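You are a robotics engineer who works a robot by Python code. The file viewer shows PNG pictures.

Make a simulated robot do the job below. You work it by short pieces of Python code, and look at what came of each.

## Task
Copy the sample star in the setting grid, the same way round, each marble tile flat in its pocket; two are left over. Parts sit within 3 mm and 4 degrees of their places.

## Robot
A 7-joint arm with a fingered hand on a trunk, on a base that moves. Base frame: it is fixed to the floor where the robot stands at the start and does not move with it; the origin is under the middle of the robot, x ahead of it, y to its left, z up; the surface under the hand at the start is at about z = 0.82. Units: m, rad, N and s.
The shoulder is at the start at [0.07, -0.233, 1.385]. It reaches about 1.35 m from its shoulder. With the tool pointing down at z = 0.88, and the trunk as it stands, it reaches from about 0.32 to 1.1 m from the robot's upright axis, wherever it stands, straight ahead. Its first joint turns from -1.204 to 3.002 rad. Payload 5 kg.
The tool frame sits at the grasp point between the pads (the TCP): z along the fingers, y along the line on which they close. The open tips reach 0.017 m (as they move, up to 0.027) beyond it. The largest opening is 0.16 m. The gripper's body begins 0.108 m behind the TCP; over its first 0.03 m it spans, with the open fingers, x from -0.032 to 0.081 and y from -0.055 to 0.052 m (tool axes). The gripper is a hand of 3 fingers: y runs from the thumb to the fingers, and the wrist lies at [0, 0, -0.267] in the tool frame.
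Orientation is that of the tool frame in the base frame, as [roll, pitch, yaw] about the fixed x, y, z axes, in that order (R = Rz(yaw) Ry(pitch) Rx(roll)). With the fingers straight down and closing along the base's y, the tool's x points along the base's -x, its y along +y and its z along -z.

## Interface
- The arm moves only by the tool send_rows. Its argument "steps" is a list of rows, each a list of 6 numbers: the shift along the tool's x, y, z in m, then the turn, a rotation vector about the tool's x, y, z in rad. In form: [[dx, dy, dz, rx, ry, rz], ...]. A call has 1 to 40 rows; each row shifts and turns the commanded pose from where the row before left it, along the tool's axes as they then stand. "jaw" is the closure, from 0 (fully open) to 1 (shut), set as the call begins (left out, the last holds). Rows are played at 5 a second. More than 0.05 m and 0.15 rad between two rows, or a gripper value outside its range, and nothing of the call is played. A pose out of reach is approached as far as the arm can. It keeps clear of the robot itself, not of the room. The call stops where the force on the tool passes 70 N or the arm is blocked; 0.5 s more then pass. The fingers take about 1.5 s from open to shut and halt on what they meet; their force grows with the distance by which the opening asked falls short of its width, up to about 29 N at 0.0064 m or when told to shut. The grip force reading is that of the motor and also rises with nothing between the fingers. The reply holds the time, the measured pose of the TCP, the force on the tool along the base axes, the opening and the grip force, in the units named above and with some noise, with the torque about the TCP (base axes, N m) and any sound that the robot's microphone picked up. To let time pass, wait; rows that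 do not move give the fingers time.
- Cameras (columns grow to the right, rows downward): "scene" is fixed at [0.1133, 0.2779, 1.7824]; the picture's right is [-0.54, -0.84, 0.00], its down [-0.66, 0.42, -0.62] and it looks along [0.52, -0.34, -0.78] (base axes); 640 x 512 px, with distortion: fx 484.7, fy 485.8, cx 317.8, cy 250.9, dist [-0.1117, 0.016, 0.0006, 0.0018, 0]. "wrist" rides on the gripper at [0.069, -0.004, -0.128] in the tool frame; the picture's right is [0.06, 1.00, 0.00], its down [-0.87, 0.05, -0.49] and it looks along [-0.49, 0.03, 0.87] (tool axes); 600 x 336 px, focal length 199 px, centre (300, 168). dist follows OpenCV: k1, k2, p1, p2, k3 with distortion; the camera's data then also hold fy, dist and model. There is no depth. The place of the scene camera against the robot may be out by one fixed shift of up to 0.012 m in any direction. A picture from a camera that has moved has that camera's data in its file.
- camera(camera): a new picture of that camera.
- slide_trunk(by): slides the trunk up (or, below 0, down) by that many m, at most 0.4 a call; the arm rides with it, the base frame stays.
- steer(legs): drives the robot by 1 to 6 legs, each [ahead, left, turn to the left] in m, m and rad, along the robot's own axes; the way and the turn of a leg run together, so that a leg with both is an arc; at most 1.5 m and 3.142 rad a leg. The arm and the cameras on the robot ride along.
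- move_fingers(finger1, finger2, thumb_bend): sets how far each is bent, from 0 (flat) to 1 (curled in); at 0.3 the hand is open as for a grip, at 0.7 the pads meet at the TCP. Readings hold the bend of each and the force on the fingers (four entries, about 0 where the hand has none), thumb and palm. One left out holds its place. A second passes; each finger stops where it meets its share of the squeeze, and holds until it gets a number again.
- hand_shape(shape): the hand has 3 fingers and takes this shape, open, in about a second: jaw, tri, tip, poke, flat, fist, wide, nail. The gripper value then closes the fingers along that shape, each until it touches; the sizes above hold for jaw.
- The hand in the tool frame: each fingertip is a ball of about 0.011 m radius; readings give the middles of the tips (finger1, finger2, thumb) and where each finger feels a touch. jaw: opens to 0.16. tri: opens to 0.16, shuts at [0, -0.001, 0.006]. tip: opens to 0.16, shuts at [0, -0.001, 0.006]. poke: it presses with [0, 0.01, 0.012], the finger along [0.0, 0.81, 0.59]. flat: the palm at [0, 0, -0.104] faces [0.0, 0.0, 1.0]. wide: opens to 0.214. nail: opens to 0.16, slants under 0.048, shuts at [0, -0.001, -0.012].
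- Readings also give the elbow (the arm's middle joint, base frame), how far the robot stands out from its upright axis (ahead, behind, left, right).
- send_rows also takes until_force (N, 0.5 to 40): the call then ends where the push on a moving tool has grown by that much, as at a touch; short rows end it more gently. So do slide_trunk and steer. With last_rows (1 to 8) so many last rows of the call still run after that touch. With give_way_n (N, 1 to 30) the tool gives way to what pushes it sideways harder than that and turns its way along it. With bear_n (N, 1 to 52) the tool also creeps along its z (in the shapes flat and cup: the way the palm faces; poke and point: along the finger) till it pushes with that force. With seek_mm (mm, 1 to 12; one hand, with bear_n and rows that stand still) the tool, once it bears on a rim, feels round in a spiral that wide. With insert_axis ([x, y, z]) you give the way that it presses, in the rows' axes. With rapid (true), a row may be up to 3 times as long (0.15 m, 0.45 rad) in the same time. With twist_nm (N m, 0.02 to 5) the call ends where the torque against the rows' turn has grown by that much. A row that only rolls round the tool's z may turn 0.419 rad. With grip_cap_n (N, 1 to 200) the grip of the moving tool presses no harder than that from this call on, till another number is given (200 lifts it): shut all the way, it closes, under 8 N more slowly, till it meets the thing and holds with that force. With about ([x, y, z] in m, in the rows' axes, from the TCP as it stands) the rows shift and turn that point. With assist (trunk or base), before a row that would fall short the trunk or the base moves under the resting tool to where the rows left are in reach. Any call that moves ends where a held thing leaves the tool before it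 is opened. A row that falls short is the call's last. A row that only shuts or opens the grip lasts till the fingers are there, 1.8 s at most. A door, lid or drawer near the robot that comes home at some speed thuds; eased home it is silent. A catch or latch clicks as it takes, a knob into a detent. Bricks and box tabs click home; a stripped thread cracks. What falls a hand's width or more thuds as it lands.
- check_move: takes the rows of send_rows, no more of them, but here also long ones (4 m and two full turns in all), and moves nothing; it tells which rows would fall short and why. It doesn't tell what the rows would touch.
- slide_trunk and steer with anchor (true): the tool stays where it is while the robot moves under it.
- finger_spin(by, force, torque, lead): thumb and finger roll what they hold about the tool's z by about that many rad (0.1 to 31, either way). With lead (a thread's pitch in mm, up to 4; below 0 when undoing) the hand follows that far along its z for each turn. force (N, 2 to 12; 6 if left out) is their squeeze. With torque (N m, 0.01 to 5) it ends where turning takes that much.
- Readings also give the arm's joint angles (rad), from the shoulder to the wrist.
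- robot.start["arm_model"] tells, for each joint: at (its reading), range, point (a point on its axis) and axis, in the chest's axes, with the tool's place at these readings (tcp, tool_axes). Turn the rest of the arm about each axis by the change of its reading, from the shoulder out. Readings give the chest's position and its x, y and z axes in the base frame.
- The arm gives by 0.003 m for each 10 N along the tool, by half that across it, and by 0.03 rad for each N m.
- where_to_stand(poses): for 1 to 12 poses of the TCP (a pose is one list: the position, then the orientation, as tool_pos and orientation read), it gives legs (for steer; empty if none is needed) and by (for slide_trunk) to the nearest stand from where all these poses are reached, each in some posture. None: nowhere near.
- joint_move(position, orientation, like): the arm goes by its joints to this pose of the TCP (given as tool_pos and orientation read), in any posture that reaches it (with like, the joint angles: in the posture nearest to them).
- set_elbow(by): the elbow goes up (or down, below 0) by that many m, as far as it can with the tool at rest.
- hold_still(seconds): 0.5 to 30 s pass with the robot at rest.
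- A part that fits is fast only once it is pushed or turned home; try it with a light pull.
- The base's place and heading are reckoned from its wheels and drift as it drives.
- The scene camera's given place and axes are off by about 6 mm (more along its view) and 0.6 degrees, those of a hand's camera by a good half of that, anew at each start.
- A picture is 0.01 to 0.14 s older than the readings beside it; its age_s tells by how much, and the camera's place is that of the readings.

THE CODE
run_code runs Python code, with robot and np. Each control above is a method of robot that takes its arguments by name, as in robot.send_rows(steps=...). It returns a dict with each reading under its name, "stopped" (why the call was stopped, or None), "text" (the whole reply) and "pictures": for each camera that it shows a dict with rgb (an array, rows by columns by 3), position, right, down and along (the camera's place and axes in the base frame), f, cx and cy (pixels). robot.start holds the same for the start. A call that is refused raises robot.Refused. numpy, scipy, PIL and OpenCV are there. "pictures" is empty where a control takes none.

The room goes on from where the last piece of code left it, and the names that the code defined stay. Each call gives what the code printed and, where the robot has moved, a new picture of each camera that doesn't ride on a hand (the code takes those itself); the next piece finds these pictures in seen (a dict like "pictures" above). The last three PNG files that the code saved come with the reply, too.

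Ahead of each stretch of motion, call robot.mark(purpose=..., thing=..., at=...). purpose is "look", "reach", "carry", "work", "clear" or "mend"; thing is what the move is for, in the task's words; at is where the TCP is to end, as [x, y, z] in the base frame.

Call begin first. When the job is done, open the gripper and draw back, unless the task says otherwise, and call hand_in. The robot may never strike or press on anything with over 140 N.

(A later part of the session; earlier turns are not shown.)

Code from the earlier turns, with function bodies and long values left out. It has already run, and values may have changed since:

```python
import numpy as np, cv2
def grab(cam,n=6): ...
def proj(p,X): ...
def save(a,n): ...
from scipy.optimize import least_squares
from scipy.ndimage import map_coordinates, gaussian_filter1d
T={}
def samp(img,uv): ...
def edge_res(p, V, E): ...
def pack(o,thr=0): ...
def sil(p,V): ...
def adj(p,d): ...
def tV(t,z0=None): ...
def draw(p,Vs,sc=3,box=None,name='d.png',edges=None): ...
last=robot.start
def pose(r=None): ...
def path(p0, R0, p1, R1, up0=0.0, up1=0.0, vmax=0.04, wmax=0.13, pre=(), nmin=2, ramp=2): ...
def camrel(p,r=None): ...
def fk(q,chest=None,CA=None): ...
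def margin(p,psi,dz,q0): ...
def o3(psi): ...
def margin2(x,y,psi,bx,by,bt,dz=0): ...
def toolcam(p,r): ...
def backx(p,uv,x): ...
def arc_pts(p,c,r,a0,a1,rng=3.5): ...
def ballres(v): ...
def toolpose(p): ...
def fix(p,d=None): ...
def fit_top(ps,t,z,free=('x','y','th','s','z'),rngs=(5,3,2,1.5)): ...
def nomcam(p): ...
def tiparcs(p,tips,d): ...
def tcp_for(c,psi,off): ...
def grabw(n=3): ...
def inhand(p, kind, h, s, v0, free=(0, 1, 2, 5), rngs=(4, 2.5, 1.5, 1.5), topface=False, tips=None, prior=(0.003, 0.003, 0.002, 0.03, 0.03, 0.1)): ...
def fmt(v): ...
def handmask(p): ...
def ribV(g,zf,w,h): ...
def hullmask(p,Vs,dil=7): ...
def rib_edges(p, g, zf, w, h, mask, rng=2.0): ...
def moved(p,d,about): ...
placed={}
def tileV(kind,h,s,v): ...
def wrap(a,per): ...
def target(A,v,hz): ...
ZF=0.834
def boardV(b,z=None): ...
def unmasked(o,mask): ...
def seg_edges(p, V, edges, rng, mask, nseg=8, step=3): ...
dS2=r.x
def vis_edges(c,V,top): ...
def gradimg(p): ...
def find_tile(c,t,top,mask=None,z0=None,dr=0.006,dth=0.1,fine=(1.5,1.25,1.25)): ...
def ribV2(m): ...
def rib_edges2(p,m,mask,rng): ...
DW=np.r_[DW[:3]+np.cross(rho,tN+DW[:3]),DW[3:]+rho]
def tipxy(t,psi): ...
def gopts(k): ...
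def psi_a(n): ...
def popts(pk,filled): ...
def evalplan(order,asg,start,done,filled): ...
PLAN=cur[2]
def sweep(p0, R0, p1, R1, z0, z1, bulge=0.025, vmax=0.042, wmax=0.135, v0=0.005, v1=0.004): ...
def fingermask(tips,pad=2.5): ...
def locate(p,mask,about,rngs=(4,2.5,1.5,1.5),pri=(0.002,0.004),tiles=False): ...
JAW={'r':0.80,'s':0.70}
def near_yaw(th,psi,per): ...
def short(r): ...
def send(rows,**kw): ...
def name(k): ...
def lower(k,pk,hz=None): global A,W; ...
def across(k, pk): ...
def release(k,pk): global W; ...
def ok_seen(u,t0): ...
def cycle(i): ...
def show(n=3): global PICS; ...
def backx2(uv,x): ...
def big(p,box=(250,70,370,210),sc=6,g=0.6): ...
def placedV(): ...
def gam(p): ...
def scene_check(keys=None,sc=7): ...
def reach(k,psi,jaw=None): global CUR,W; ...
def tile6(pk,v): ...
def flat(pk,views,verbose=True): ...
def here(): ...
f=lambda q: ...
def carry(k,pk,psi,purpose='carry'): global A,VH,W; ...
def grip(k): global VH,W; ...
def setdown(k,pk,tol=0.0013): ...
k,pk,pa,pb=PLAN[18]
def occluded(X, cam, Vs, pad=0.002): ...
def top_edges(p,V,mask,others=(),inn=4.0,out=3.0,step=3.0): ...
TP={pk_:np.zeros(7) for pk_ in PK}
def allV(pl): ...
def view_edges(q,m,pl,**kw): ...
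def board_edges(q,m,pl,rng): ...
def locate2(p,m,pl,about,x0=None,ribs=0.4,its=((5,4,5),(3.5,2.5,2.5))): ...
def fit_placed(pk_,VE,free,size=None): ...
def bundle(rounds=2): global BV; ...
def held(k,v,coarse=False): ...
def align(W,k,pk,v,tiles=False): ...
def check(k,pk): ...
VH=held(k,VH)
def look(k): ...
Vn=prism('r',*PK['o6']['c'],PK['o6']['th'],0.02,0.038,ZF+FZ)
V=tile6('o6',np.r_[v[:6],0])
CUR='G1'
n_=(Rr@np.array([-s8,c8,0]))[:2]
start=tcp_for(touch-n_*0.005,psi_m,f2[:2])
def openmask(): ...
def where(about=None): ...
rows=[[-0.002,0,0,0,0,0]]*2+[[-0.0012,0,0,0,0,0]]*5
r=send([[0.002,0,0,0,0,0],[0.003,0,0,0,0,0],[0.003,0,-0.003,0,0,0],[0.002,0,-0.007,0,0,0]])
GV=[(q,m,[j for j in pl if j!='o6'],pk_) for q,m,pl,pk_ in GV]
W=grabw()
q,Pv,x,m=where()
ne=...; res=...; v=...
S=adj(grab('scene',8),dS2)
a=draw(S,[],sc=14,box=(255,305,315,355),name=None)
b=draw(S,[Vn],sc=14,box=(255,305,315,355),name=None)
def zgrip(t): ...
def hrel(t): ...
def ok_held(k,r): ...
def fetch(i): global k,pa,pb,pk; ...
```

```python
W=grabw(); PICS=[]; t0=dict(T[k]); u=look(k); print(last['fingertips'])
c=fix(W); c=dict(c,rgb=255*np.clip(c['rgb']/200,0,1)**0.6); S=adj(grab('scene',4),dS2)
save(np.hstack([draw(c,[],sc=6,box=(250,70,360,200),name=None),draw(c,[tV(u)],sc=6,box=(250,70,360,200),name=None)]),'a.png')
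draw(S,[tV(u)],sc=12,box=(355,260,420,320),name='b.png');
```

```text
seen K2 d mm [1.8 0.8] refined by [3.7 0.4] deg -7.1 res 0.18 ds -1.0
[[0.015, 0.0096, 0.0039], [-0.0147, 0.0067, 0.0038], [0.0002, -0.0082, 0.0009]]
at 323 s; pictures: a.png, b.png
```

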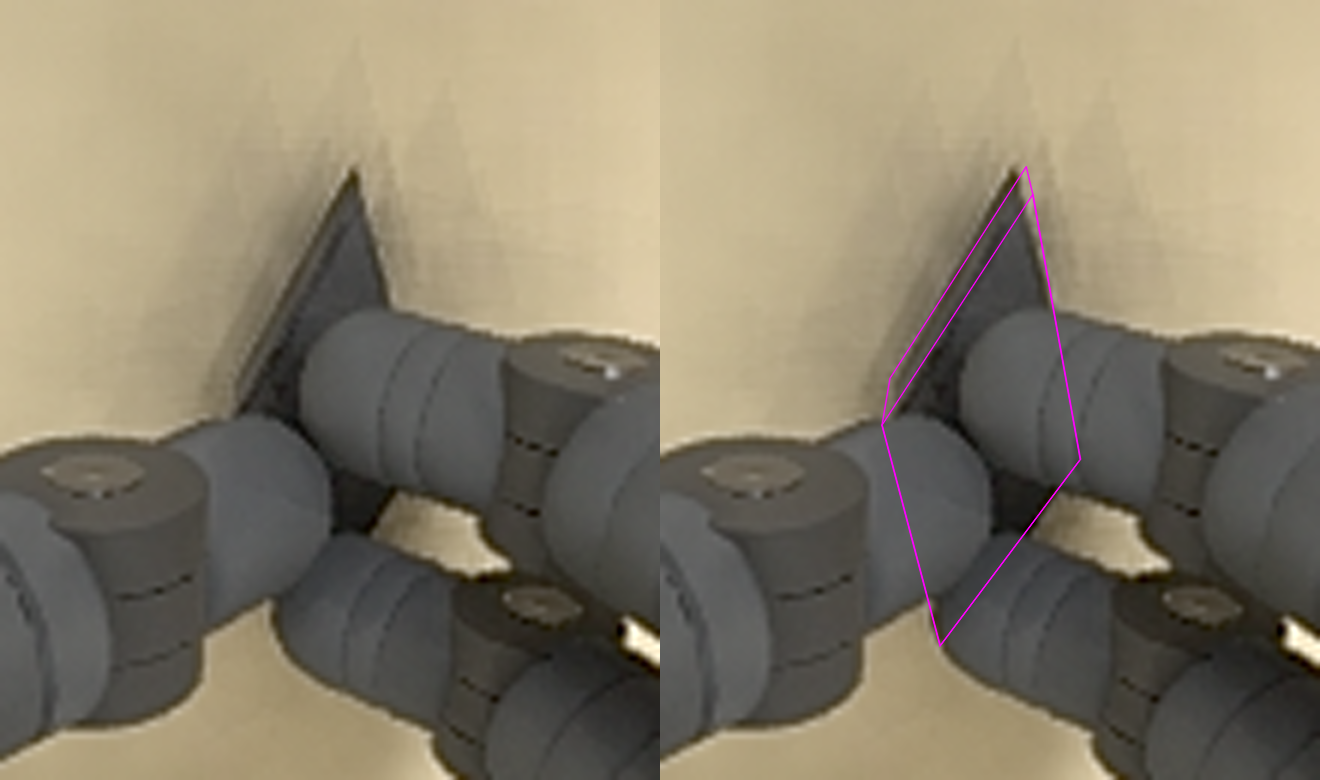

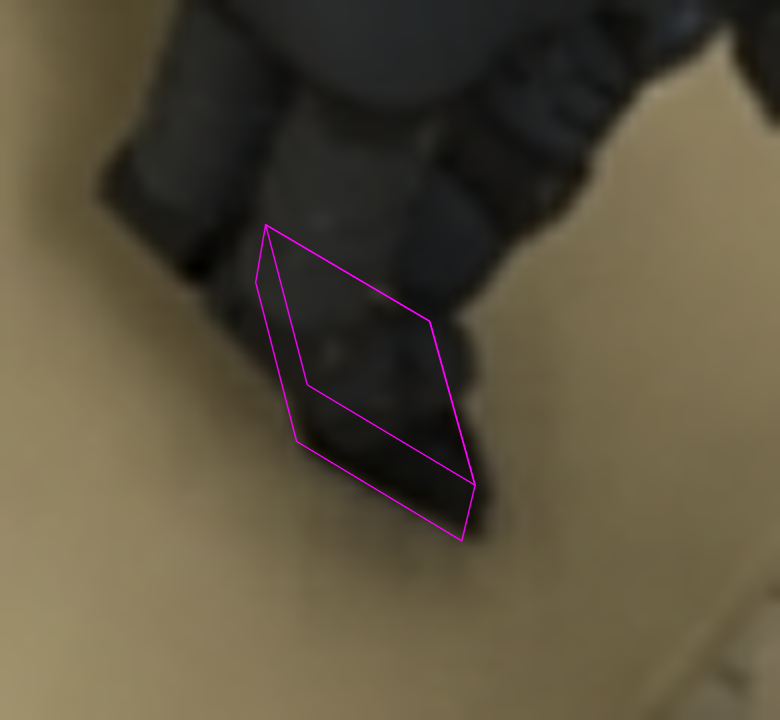

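```python
def zgrip(t): return 0.846
T[k]=t0
robot.mark(purpose='mend',thing=name(k),at=[float(pose()[0][0]),float(pose()[0][1]),0.846])
send([[0,0,0.001,0,0,0],[0,0,0.002,0,0,0],[0,0,0.001,0,0,0]],jaw=JAW['r']); W=grabw(); PICS=[]; u=look(k)
if u['res']<0.4 and np.hypot(u['x']-t0['x'],u['y']-t0['y'])<0.006:
    r=grip(k)
show(2)
```

```text
t 324.5 p [ 0.5597 -0.1942  0.8647] psi 3.223 F [0.2, -0.1, -0.7] w 0.0327 g 0.1 ff [0.0, 0.0, 0.1] 
  seen K2 d mm [2.3 1.9] refined by [3.7 1.7] deg -3.8 res 0.14 ds -1.3
  t 325.7 p [ 0.561  -0.1913  0.8471] psi 3.158 F [0.6, 0.2, 0.5] w 0.0332 g 0.0 ff [0.0, 0.0, 0.1] 
  t 327.0 p [ 0.5613 -0.1914  0.8472] psi 3.158 F [0.03, -0.26, 0.12] w 0.0191 g 10.9 ff [4.6, 4.5, 9.6] 
  held xyz [0.49 3.58 5.19] rot [ 0.    0.   -0.93] ds -1.3 res 0.20 [3 3 9 8]
  tips [[0.0151, 0.0197, 0.0059], [-0.0152, 0.0206, 0.0061], [0.0, -0.0216, 0.0049]] [[0.0118, 0.0121, 0.0059], [-0.0124, 0.0122, 0.0062], [-0.0004, -0.0121, 0.005]]
at 327 s; pictures: scene, steps152.png
```

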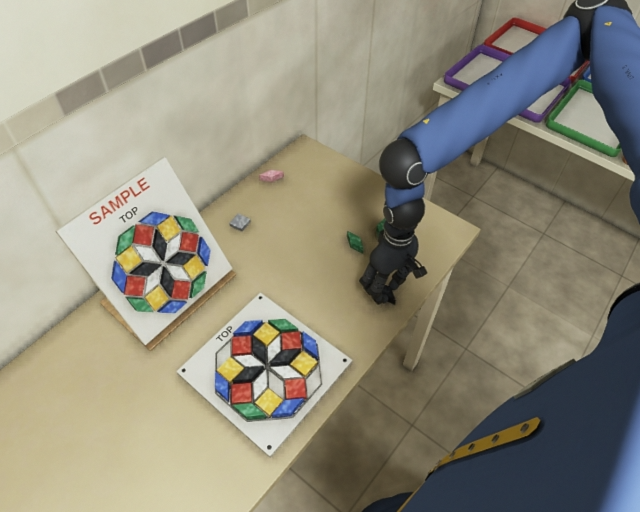

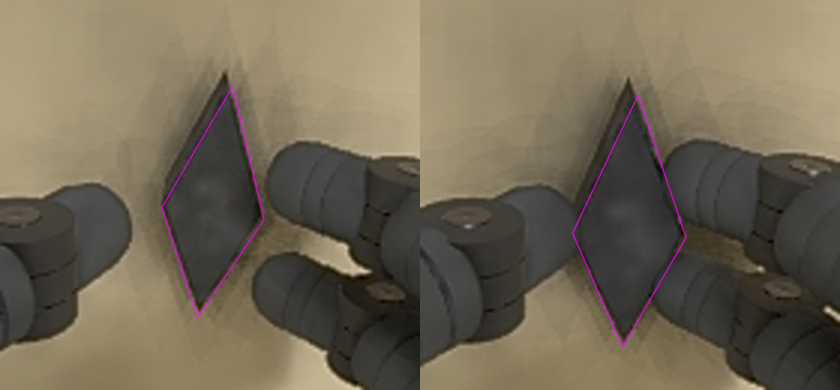

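```python
import inspect
print(k,pk,pa,pb,CUR,here())
```

```text
K2 i3 3.24355382500345 3.061393571891069 K2 (array([ 0.56180325, -0.19159716,  0.84718869]), array([[-0.99985068, -0.0161372 ,  0.00618144],
       [-0.01607626,  0.9998229 ,  0.00978425],
       [-0.00633823,  0.00968341, -0.99993303]]))
at 327 s; pictures: none, as the robot has not moved
```

```python
Wg=W; v=VH.copy()
carry(k,pk,pb); t=T[k]; ims=[]
for p,u in ((Wg,v),(W,VH)):
    c=adj(nomcam(p),DW); c=dict(c,rgb=255*np.clip(c['rgb']/(170 if k[0]=='K' else 255),0,1)**0.6)
    ims+=[draw(c,[],sc=6,box=(270,85,340,200),name=None),draw(c,[tileV('r',0.02,0.0375,u)],sc=6,box=(270,85,340,200),name=None)]
save(np.hstack(ims),'hold20b.png')
print(last['finger forces'],last['width'],last.get('touch'))
```

```text
t 330.7 p [0.4963 0.137  0.8806] psi 3.052 F [0.5, 0.3, -1.6] w 0.0194 g 10.7 ff [4.9, 5.0, 9.8] 
  held xyz [0.19 3.46 5.19] rot [ 0.    0.   -0.73] ds -0.9 res 0.15 [3 3 9 9]
  tile-pocket mm [-1.22  0.64 21.76] deg 0.25 | vis-cam [0.3 0.1 0.6] vis-read [ 0.4 -0.6  0.4] [-0.0025 -0.0018  0.0003] res 0.18 [33, 44, 120]
[4.9, 5.0, 0.1, 0.0, 9.8, 0.0] 0.0194 [[0.0117, 0.0126, 0.0063], [-0.0124, 0.0119, 0.0064], [0.0004, -0.0112, 0.0052]]
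at 331 s; pictures: scene, hold20b.png
```

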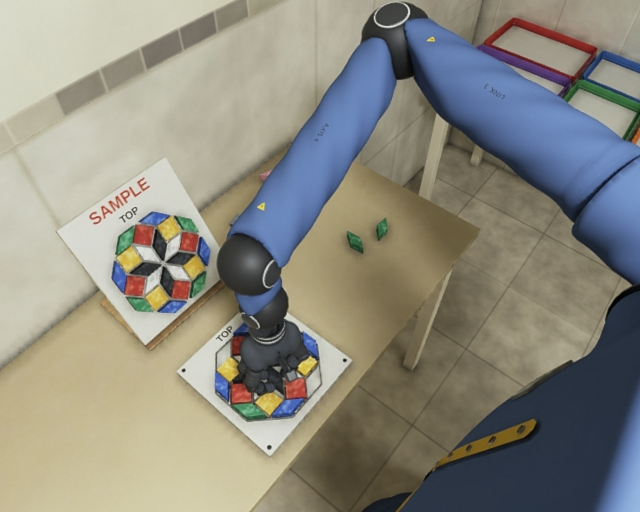

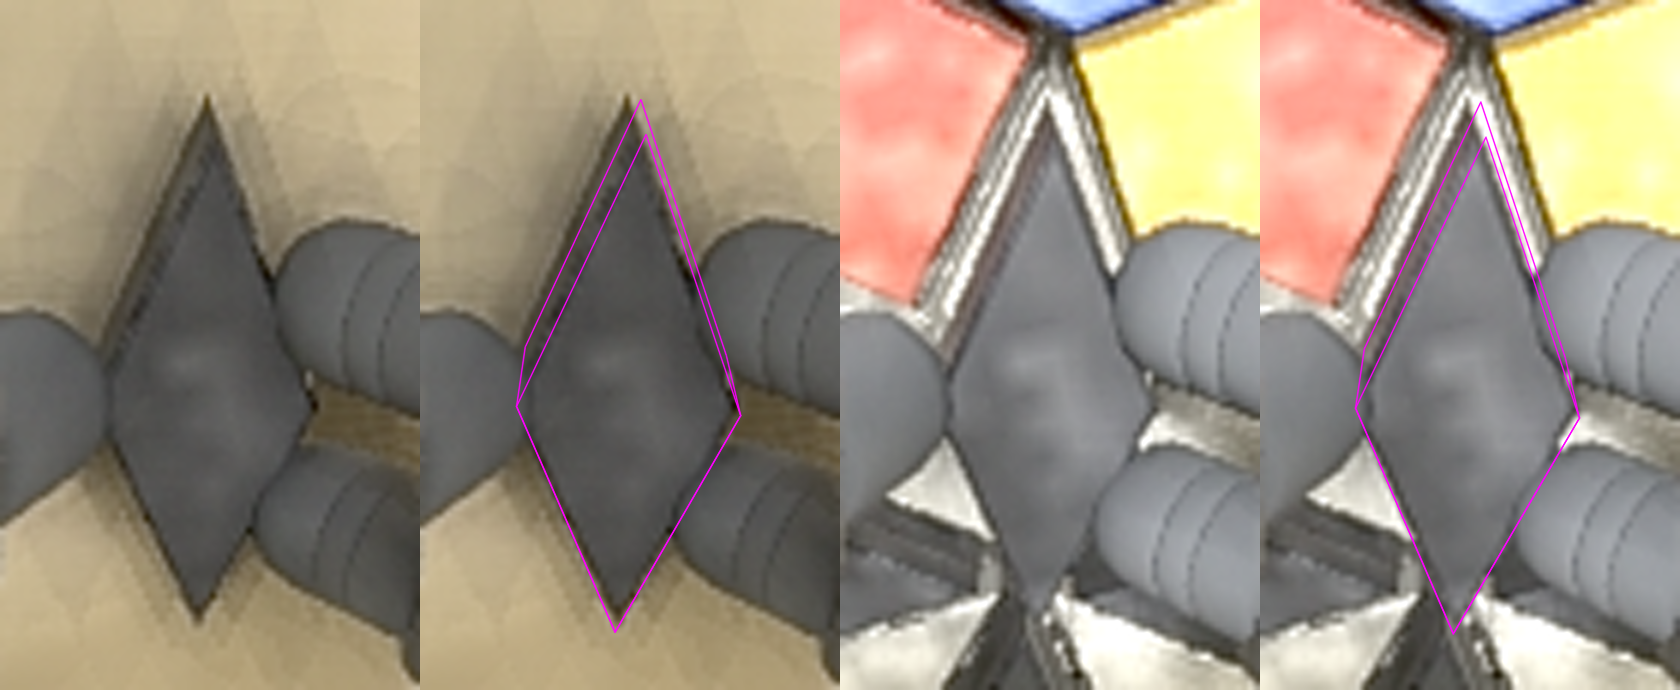

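```python
c=adj(nomcam(Wg),DW)
im=c['rgb'].astype(float)
np.set_printoptions(linewidth=250)
for y in (104,108,112,116,120,124,128):
    print(y, im[y,290:320].mean(1).round().astype(int))
```

```text
104 [74 74 73 70 70 72 62 56 56 61 59 59 62 19 18 24 76 71 71 71 62 62 63 86 84 88 90 83 83 87]
108 [69 68 67 65 59 56 53 52 45 42 39 18 20 26 23 20 16 49 67 55 55 64 65 64 67 76 79 79 79 81]
112 [60 58 56 51 50 49 47 42 46 27 20 27 27 20 17 22 19 22 24 59 55 54 63 61 59 58 76 74 73 76]
116 [57 49 48 47 50 40 43 28 20 26 28 17 18 19 24 24 24 23 21 24 39 60 56 55 63 63 63 72 75 72]
120 [48 45 45 39 36 34 18 22 27 20 17 20 25 24 24 22 23 23 23 17 10 26 57 47 45 52 52 51 50 65]
124 [47 40 40 45 16 16 20 22 24 23 30 27 27 26 25 24 24 23 23 24 25 20 33 49 42 41 41 45 51 39]
128 [40 45 25 15 20 21 15 17 27 27 27 27 27 26 25 25 24 23 23 24 25 25 18  4 33 41 36 14 22 27]
at 331 s; pictures: none, as the robot has not moved
```

```python
def silfit(Wp,v,ds0=-0.001,dark=True):
    c=adj(nomcam(Wp),DW); m=fingermask(last['fingertips'],pad=1.0); v=v.copy(); v0=v.copy(); ds=ds0; g=c['rgb'].astype(float)
    for rng in (3.5,2.0,1.5):
        V=tileV('r',0.02,0.0375+ds,v); uv=proj(c,V); cen=uv.mean(0); o=[]; ts=np.arange(-rng-1,rng+1.01,0.25)
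        for i,j in sil(c,V):
            L=np.linalg.norm(uv[j]-uv[i])
            if L<20: continue
            d=(uv[j]-uv[i])/L; n=np.array([-d[1],d[0]]); n*=np.sign(n@(uv[i]-cen))
            for f in np.linspace(0.1,0.9,16):
                P=proj(c,(V[i]+f*(V[j]-V[i]))[None])[0]
                if any(m[int(round((P+s*n)[1])),int(round((P+s*n)[0]))] for s in (-2,0,3)): continue
                pr=sum(samp(g,P[None,None,:]+a*d+ts[None,:,None]*n) for a in(-1,0,1))[0].mean(-1)/3
                gg=gaussian_filter1d(pr,2.0,order=1,mode='nearest'); mm=4+np.argmax(gg[4:-4])
                o.append((i,j,P+ts[mm]*n,gg[mm]))
        E=pack(o)
        def f(x):
            u=v.copy(); u[[0,1,5]]=x[:3]; return np.r_[edge_res(c,tileV('r',0.02,0.0375+x[3],u),E),(x[:3]-v0[[0,1,5]])/[0.002,0.002,0.04]*0.3,(x[3]-ds0)/0.001*0.5]
        r=least_squares(f,np.r_[v[[0,1,5]],ds],loss='cauchy',f_scale=0.4,x_scale=[.001,.001,.03,.001]); v[[0,1,5]]=r.x[:3]; ds=r.x[3]
        print(fmt(v),'ds %.2f res %.2f'%(ds*1000,np.median(abs(r.fun))),sorted(set(zip(E[0],E[1]))),len(E[0]))
    return v,ds
v2,ds2=silfit(Wg,VH)
ims=[]
for p in (Wg,W):
    c=adj(nomcam(p),DW); c=dict(c,rgb=255*np.clip(c['rgb']/120,0,1)**0.7)
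    ims+=[draw(c,[],sc=6,box=(270,85,340,200),name=None),draw(c,[tileV('r',0.02,0.0375+ds2,v2)],sc=6,box=(270,85,340,200),name=None)]
save(np.hstack(ims),'hold20c.png')
```

```text
xyz [1.13 2.7  5.19] rot [ 0.    0.   -2.93] ds 0.17 res 0.12 [(np.int64(1), np.int64(2)), (np.int64(2), np.int64(3)), (np.int64(4), np.int64(5)), (np.int64(7), np.int64(4))] 45
xyz [1.21 2.66 5.19] rot [ 0.    0.   -2.78] ds 0.08 res 0.04 [(np.int64(1), np.int64(2)), (np.int64(2), np.int64(3)), (np.int64(4), np.int64(5)), (np.int64(7), np.int64(4))] 45
xyz [1.23 2.66 5.19] rot [ 0.    0.   -2.76] ds 0.10 res 0.01 [(np.int64(1), np.int64(2)), (np.int64(2), np.int64(3)), (np.int64(4), np.int64(5)), (np.int64(7), np.int64(4))] 45
at 331 s; pictures: hold20c.png
```

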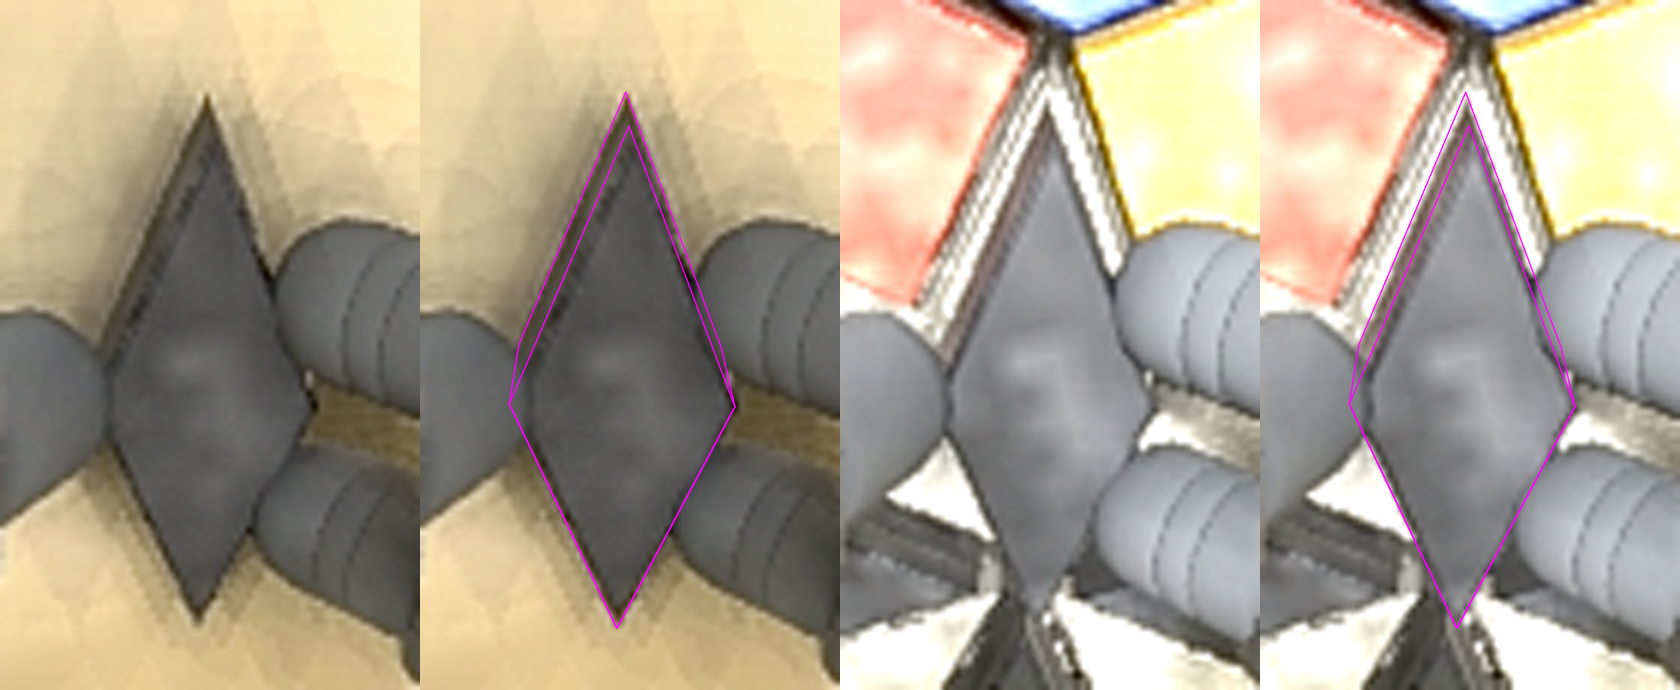

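```python
VH=v2.copy(); VH[0]=0.0010; VH[1]=0.00275; VH[5]=np.radians(-2.55)
A=align(W,k,pk,VH,tiles=True)
ok=setdown(k,pk); print(ok)
c=dict(W,rgb=255*np.clip(W['rgb']/200,0,1)**0.7)
save(draw(c,[],sc=6,box=(235,75,375,205),name=None),'k2set.png')
show(2)
```

```text
tile-pocket mm [-2.1  -0.04 21.78] deg 2.08 | vis-cam [0.3 0.  0.6] vis-read [ 0.4 -0.7  0.4] [-0.002  -0.0021  0.0004] res 0.18 [33, 45, 119]
  t 331.9 p [0.4995 0.1349 0.8645] psi 3.014 F [0.7, 1.0, 0.5] w 0.0197 g 10.7 ff [5.1, 5.0, 10.5] 
  tile-pocket mm [-0.42 -1.35  6.42] deg -0.09 | vis-cam [-0.5  0.5  0.7] vis-read [-1.   0.   1.1] [-0.0011 -0.0025  0.0003] res 0.21 [32, 42, 113]
  correct 0.0014448058240854583
  t 332.3 p [0.4986 0.137  0.8662] psi 3.013 F [-0.7, -0.2, -0.7] w 0.0197 g 10.9 ff [5.8, 5.0, 10.0] 
  tile-pocket mm [-0.22 -0.3   6.46] deg -0.19 | vis-cam [-1.   0.5 -0.3] vis-read [-0.1 -0.9 -0.5] [-0.0029 -0.0001 -0.0007] res 0.18 [32, 33, 116]
  t 333.5 p [0.4987 0.137  0.8663] psi 3.013 F [-0.23, -0.04, 0.05] w 0.0314 g 0.1 ff [0.2, 0.0, 0.1] 
  SET K2 i3 off (tool x,y) mm [-1.28  0.73] deg -0.20 size -1.6 res 0.14 [9 9 6 9]
True
at 334 s; pictures: scene, k2set.png, steps156.png
```

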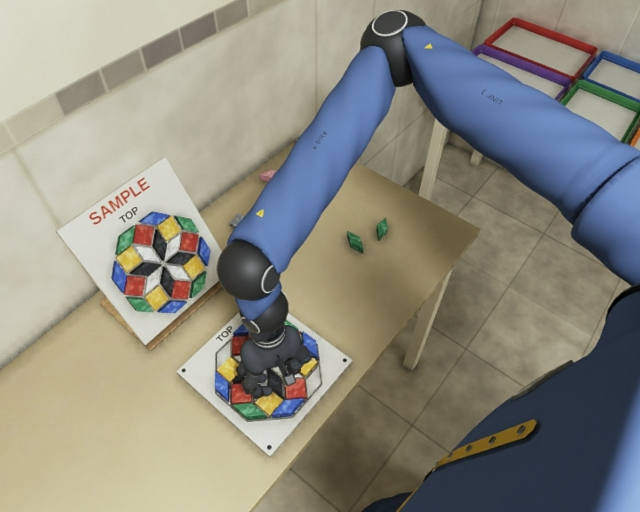

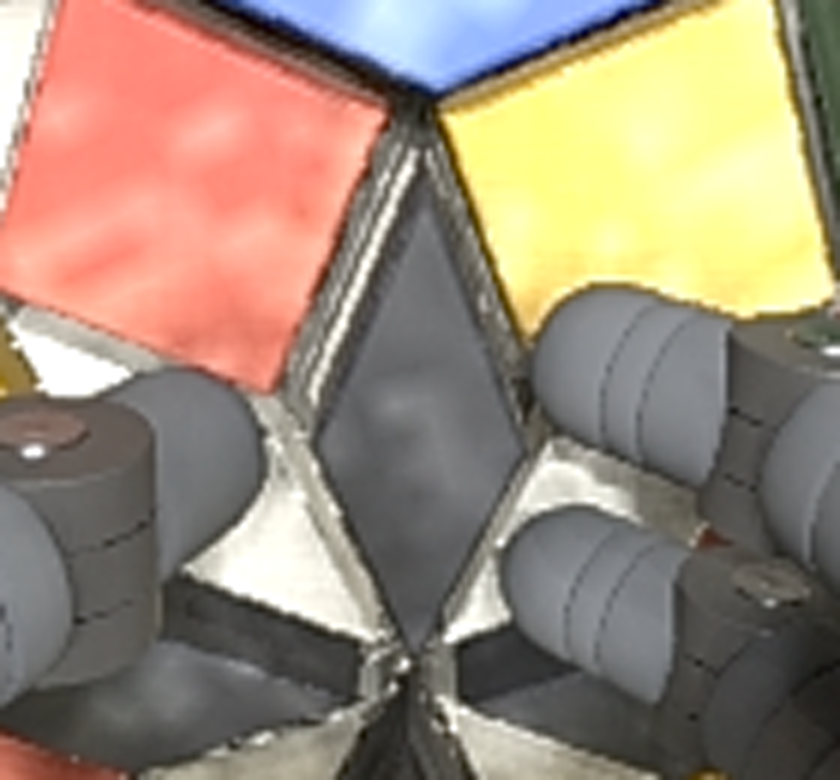

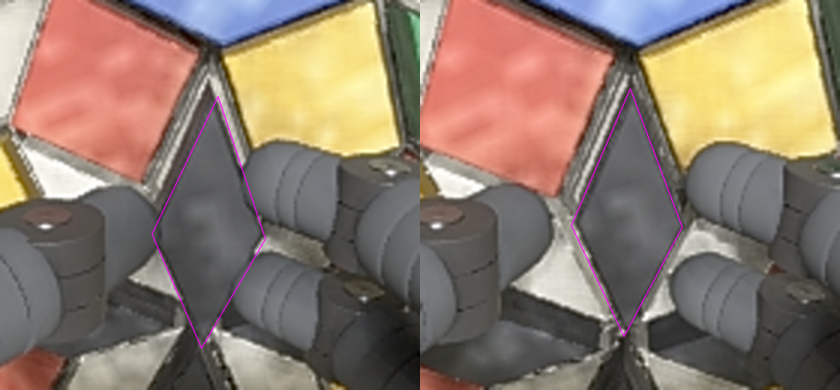

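```python
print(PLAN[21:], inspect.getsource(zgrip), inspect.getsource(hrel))
ok=fetch(21); print(ok, last['finger forces'], last.get('touch'))
show(3)
```

```text
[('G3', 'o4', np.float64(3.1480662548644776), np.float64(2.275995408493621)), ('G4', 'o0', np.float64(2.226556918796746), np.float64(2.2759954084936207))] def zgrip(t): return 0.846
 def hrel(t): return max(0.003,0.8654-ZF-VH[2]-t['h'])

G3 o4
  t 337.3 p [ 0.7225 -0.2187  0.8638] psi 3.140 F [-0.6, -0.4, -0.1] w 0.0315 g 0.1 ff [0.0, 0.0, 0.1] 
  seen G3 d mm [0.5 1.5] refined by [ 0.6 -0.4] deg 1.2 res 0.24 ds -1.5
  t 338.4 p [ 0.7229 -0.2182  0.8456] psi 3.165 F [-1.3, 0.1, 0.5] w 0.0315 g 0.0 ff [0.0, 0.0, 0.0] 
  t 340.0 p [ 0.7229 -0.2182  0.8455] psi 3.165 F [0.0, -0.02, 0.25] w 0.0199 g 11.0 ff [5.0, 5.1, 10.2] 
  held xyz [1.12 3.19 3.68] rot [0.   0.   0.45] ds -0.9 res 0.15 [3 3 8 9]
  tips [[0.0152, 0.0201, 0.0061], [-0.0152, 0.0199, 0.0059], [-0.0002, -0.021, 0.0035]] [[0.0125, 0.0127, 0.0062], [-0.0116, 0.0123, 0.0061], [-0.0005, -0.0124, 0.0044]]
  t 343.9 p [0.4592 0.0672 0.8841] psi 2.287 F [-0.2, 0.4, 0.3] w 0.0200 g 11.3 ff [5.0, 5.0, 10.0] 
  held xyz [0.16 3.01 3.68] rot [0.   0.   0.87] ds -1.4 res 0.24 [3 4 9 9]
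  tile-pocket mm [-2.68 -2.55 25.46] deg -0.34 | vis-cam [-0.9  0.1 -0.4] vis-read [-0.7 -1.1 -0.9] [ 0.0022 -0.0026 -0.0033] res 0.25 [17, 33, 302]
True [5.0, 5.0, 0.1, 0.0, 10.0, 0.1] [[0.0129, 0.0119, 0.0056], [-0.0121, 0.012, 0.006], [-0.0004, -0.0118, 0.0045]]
at 344 s; pictures: scene, hold21.png, steps160.png
```

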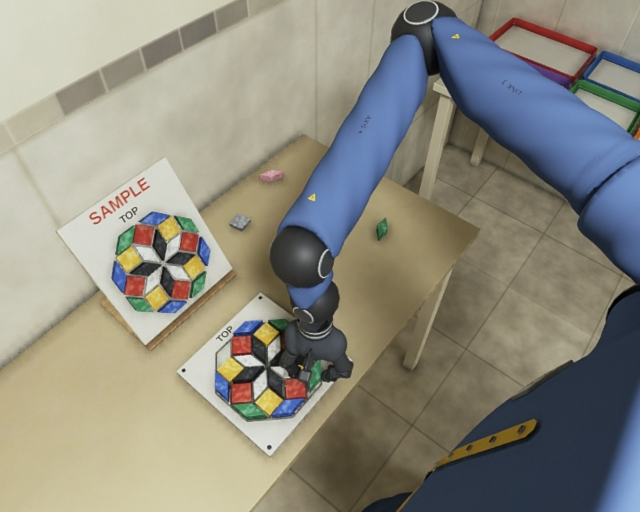

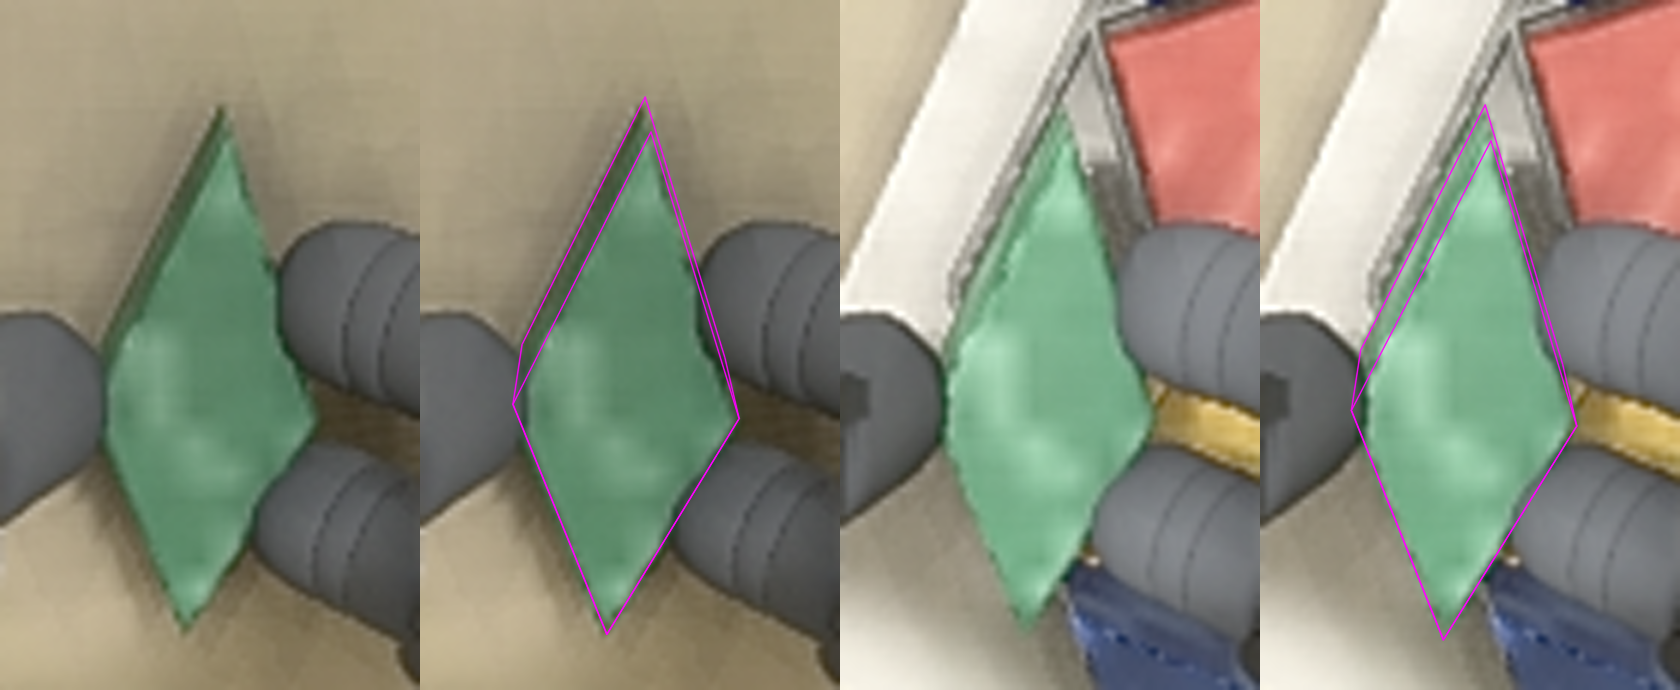

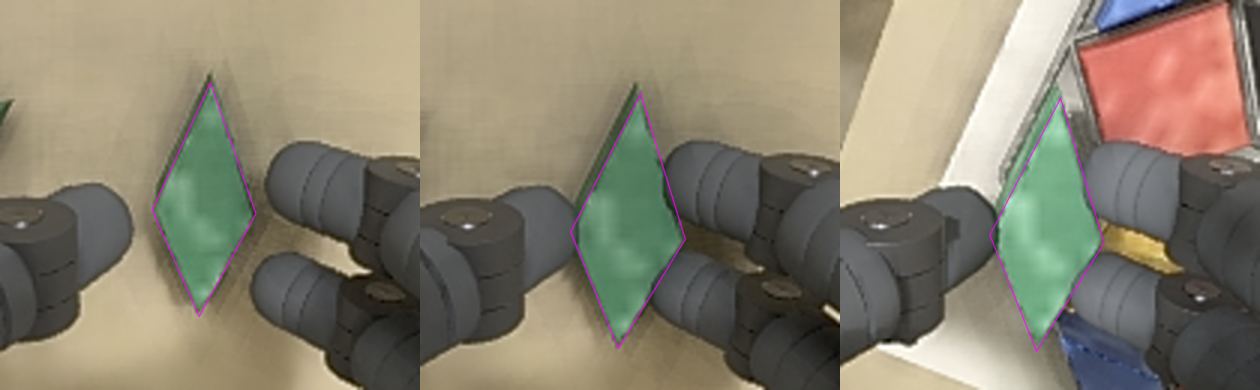

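```python
VH[0]=0.0006; VH[1]=0.00295; VH[5]=np.radians(0.55)
A=align(W,k,pk,VH,tiles=True)
ok=setdown(k,pk,tol=0.0011); print(ok)
c=dict(W,rgb=255*np.clip(W['rgb']/230,0,1)**0.8)
save(draw(c,[],sc=6,box=(235,75,375,205),name=None),'g3set.png')
```

```text
tile-pocket mm [-3.02 -2.25 25.46] deg -0.02 | vis-cam [-0.9  0.1 -0.4] vis-read [-0.7 -1.1 -0.9] [ 0.0022 -0.0026 -0.0033] res 0.25 [17, 33, 302]
  t 345.3 p [0.4631 0.0686 0.8675] psi 2.288 F [-0.1, 0.0, -0.1] w 0.0200 g 11.5 ff [4.9, 5.0, 10.0] 
  tile-pocket mm [0.71 0.01 7.82] deg 0.03 | vis-cam [ 0.1  1.3 -0.6] vis-read [-1.2 -0.3 -2. ] [ 0.0001 -0.0043 -0.0028] res 0.27 [11, 36, 287]
  t 346.5 p [0.4631 0.0685 0.8677] psi 2.288 F [0.09, -0.13, -0.32] w 0.0303 g 0.1 ff [0.1, 0.0, 0.1] 
  SET G3 o4 off (tool x,y) mm [ 0.98 -0.87] deg -1.52 size -1.4 res 0.22 [9 9 9 9]
True
at 347 s; pictures: scene, g3set.png
```

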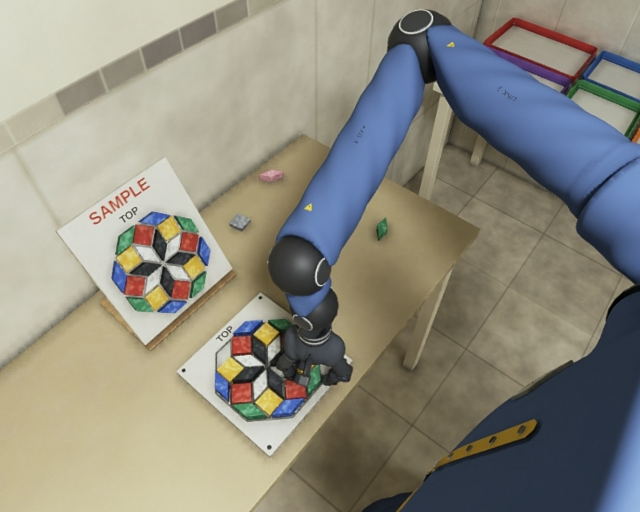

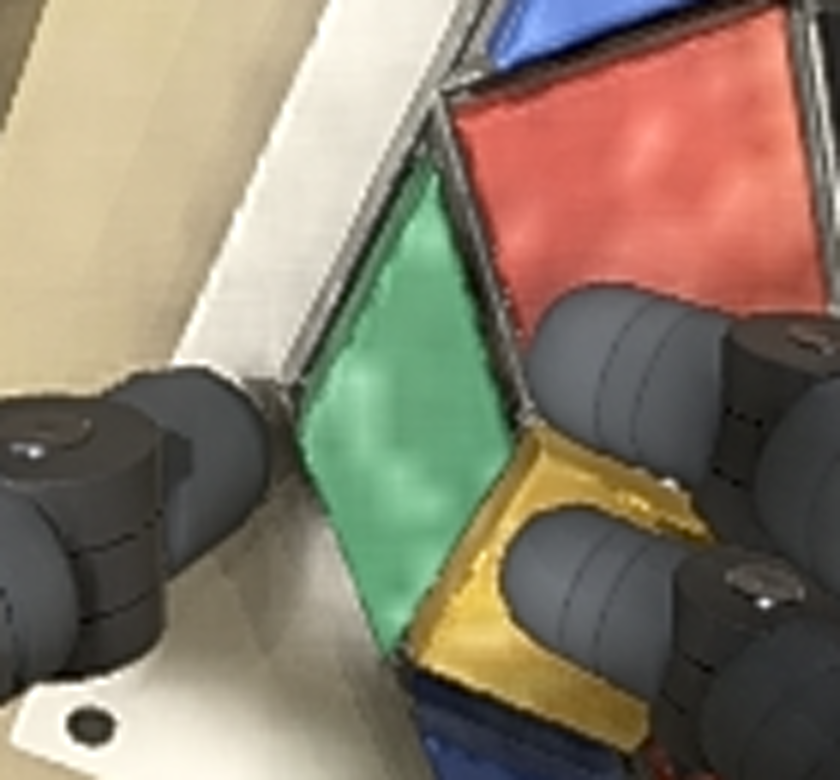

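```python
PICS=[]
ok=fetch(22); print(ok, last['finger forces'], last.get('touch'))
show(3)
```

```text
G4 o0
  t 350.7 p [ 0.7187 -0.3008  0.8653] psi 2.229 F [0.0, -0.3, -0.1] w 0.0312 g 0.1 ff [0.1, 0.1, 0.0] 
  seen G4 d mm [-0.2  1.2] refined by [ 1.5 -1.6] deg 0.7 res 0.23 ds -2.1
  t 352.0 p [ 0.7189 -0.3023  0.8446] psi 2.237 F [-0.2, -0.1, -0.2] w 0.0312 g 0.0 ff [0.0, 0.1, 0.0] 
  t 353.5 p [ 0.7193 -0.3024  0.8448] psi 2.237 F [0.26, 0.24, 0.23] w 0.0204 g 11.1 ff [4.8, 5.2, 10.1] 
  held xyz [-0.17  3.12  2.95] rot [0.   0.   1.05] ds -1.9 res 0.14 [3 4 8 8]
  tips [[0.0145, 0.02, 0.0057], [-0.015, 0.0212, 0.0059], [-0.0005, -0.0206, 0.0043]] [[0.012, 0.0122, 0.0062], [-0.0124, 0.0126, 0.0061], [-0.0006, -0.0108, 0.0048]]
  t 358.8 p [0.6129 0.1992 0.8819] psi 2.296 F [0.0, 0.4, -1.0] w 0.0197 g 10.8 ff [4.8, 5.1, 9.9] 
  held xyz [-0.06  2.98  2.95] rot [0.   0.   0.55] ds -1.7 res 0.16 [3 4 9 8]
  tile-pocket mm [-0.77 -1.43 23.86] deg 0.48 | vis-cam [-0.2  0.5 -1.4] vis-read [ 0.  -1.8 -1.1] [-0.0007  0.0073 -0.0027] res 0.36 [22, 6, 366]
True [4.8, 5.1, 0.0, 0.0, 9.9, 0.1] [[0.0126, 0.012, 0.0064], [-0.0127, 0.0133, 0.0057], [-0.001, -0.0103, 0.0052]]
at 359 s; pictures: scene, hold22.png, steps166.png
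```

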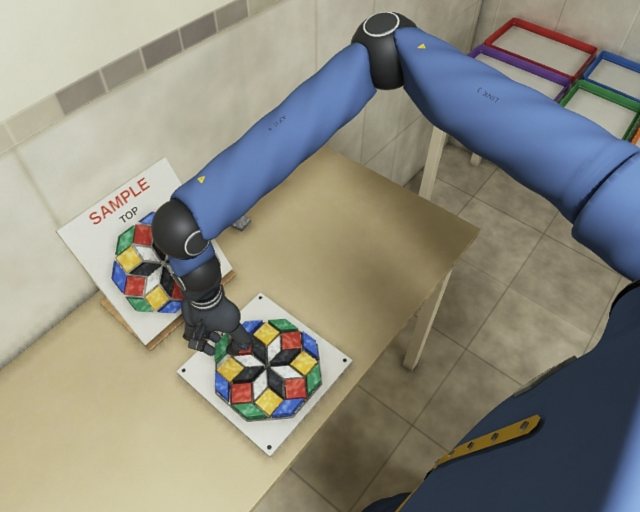

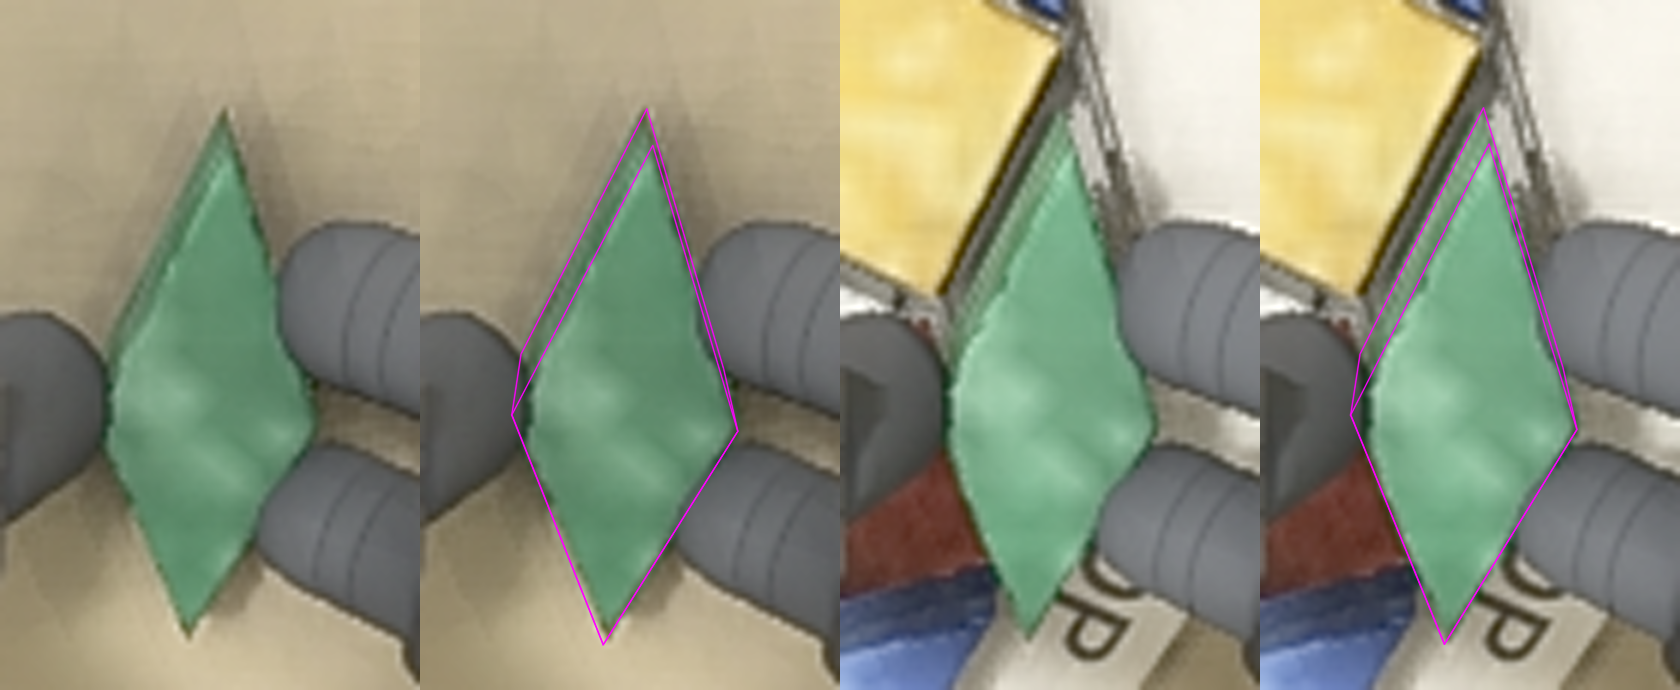

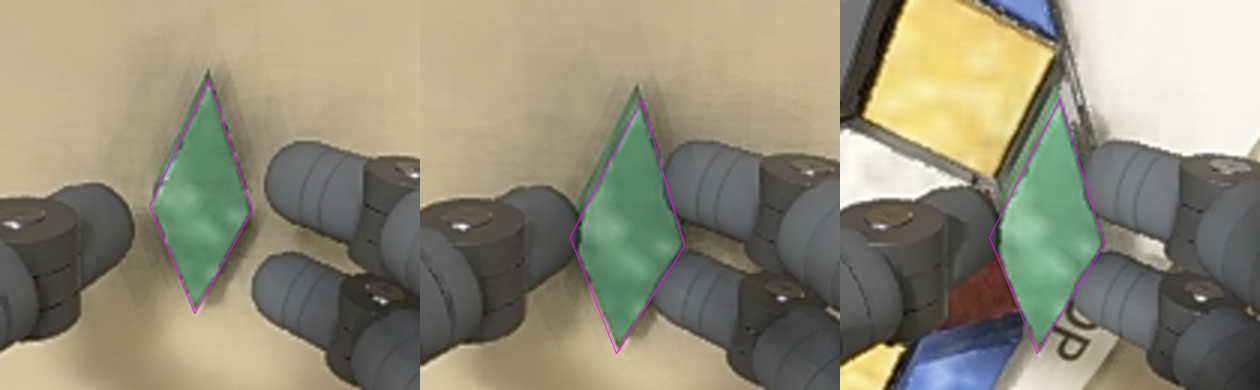

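```python
ok=setdown(k,pk,tol=0.0011); print(ok)
c=dict(W,rgb=255*np.clip(W['rgb']/230,0,1)**0.8)
save(draw(c,[],sc=6,box=(235,75,375,205),name=None),'g4set.png')
```

```text
t 360.3 p [0.6146 0.2004 0.8655] psi 2.288 F [0.8, 0.3, -1.1] w 0.0192 g 11.1 ff [5.0, 5.0, 9.7] 
  tile-pocket mm [-0.34 -0.03  9.14] deg -0.03 | vis-cam [-0.3 -1.  -1. ] vis-read [-1.3 -1.5  0.6] [ 0.0001  0.0035 -0.0043] res 0.35 [19, 11, 338]
  t 361.4 p [0.6148 0.2002 0.8653] psi 2.288 F [0.26, 0.0, 0.03] w 0.0312 g 0.1 ff [0.0, 0.0, 0.1] 
  SET G4 o0 off (tool x,y) mm [ 0.48 -0.19] deg -1.13 size -1.4 res 0.16 [9 9 9 6]
True
at 361 s; pictures: scene, g4set.png
```

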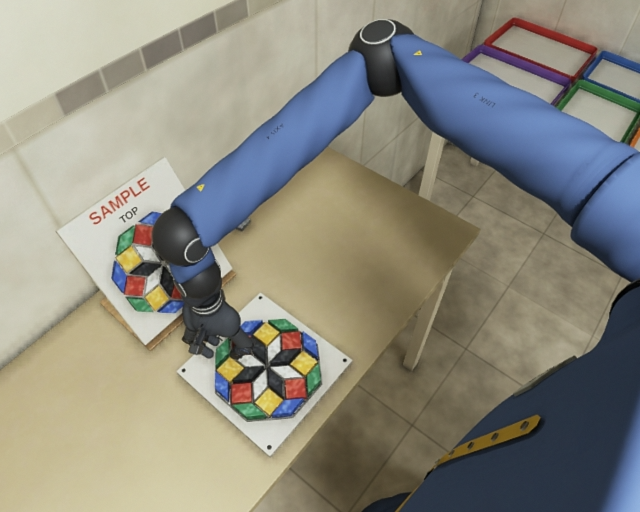

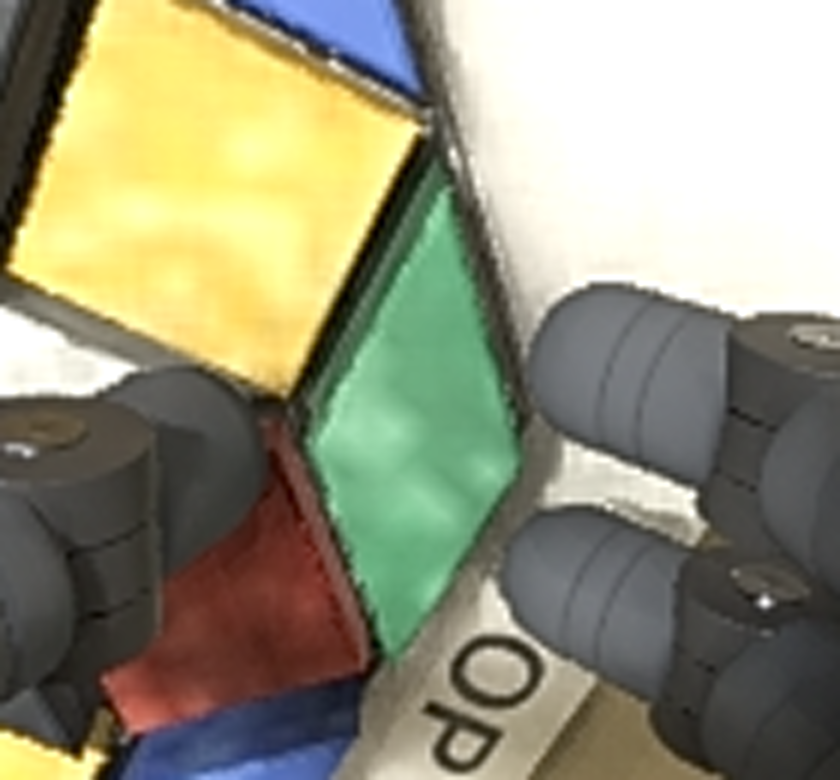

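```python
p0,R0=here()
p1=np.array([0.552,0.122,0.918]); p2=np.array([0.45,0.04,1.02])
r1=path(p0,R0,p1,R0,0.02,0,vmax=0.025); r2=path(p1,R0,p2,R0,0,0,vmax=0.03)
print(np.round(r1,4)); print(np.round(r2,4)); print(robot.check_move(steps=r1+r2)['text'])
```

```text
[[-0.0005 -0.0026 -0.0062  0.      0.      0.    ]
 [-0.0023 -0.0127 -0.0104  0.      0.      0.    ]
 [-0.0036 -0.0196 -0.0106  0.      0.      0.    ]
 [-0.0037 -0.0204 -0.009   0.      0.      0.    ]
 [-0.0038 -0.0207 -0.0081  0.      0.      0.    ]
 [-0.0028 -0.0155 -0.0055  0.      0.      0.    ]
 [-0.0012 -0.0064 -0.0022  0.      0.      0.    ]]
[[ 0.0003 -0.0065 -0.0051  0.      0.      0.    ]
 [ 0.0006 -0.0159 -0.0124  0.      0.      0.    ]
 [ 0.0008 -0.0215 -0.0168  0.      0.      0.    ]
 [ 0.0008 -0.0215 -0.0168  0.      0.      0.    ]
 [ 0.0008 -0.0215 -0.0168  0.      0.      0.    ]
 [ 0.0008 -0.0215 -0.0168  0.      0.      0.    ]
 [ 0.0006 -0.0159 -0.0124  0.      0.      0.    ]
 [ 0.0003 -0.0065 -0.0051  0.      0.      0.    ]]
every row is in reach
fingertips at the last pose, as now bent (base frame): [[0.459, 0.07, 1.015], [0.479, 0.047, 1.015], [0.428, 0.023, 1.016]]
at 361 s; pictures: scene
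```

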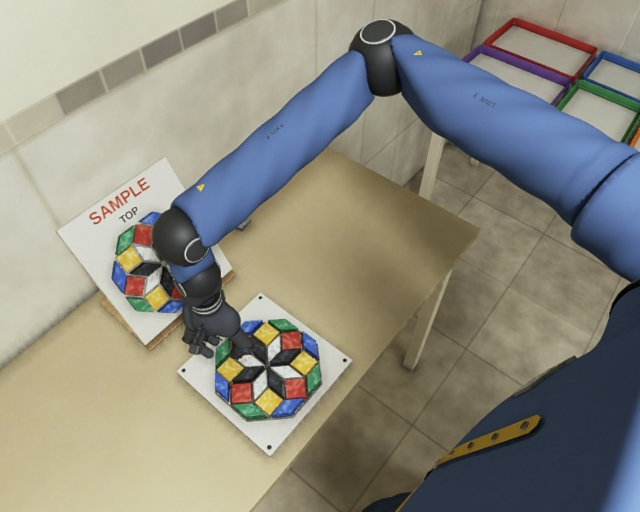

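```python
robot.mark(purpose='clear',thing='the finished star in the setting grid',at=[0.45,0.04,1.02])
p0,R0=here()
r1=path(p0,R0,p1,R0,0.018,0,vmax=0.026,pre=(0.005,0.009))
print(np.round(r1,4))
r=send(r1)
W=grabw(); W_end1=W; last_end1=dict(last)
save(draw(gam(W),[],sc=3,box=(50,0,550,336),name=None),'end1.png')
```

```text
[[-0.      0.     -0.005   0.      0.      0.    ]
 [-0.      0.     -0.009   0.      0.      0.    ]
 [-0.0005 -0.0029 -0.0056  0.      0.      0.    ]
 [-0.0024 -0.0132 -0.0083  0.      0.      0.    ]
 [-0.0036 -0.0197 -0.0077  0.      0.      0.    ]
 [-0.0037 -0.0202 -0.0062  0.      0.      0.    ]
 [-0.0037 -0.0205 -0.0053  0.      0.      0.    ]
 [-0.0028 -0.0152 -0.0035  0.      0.      0.    ]
 [-0.0011 -0.0063 -0.0013  0.      0.      0.    ]]
  t 363.7 p [0.5503 0.1233 0.9182] psi 2.288 F [-0.3, -1.2, 0.3] w 0.0313 g 0.1 ff [0.0, 0.0, 0.0]
at 364 s; pictures: scene, end1.png
```

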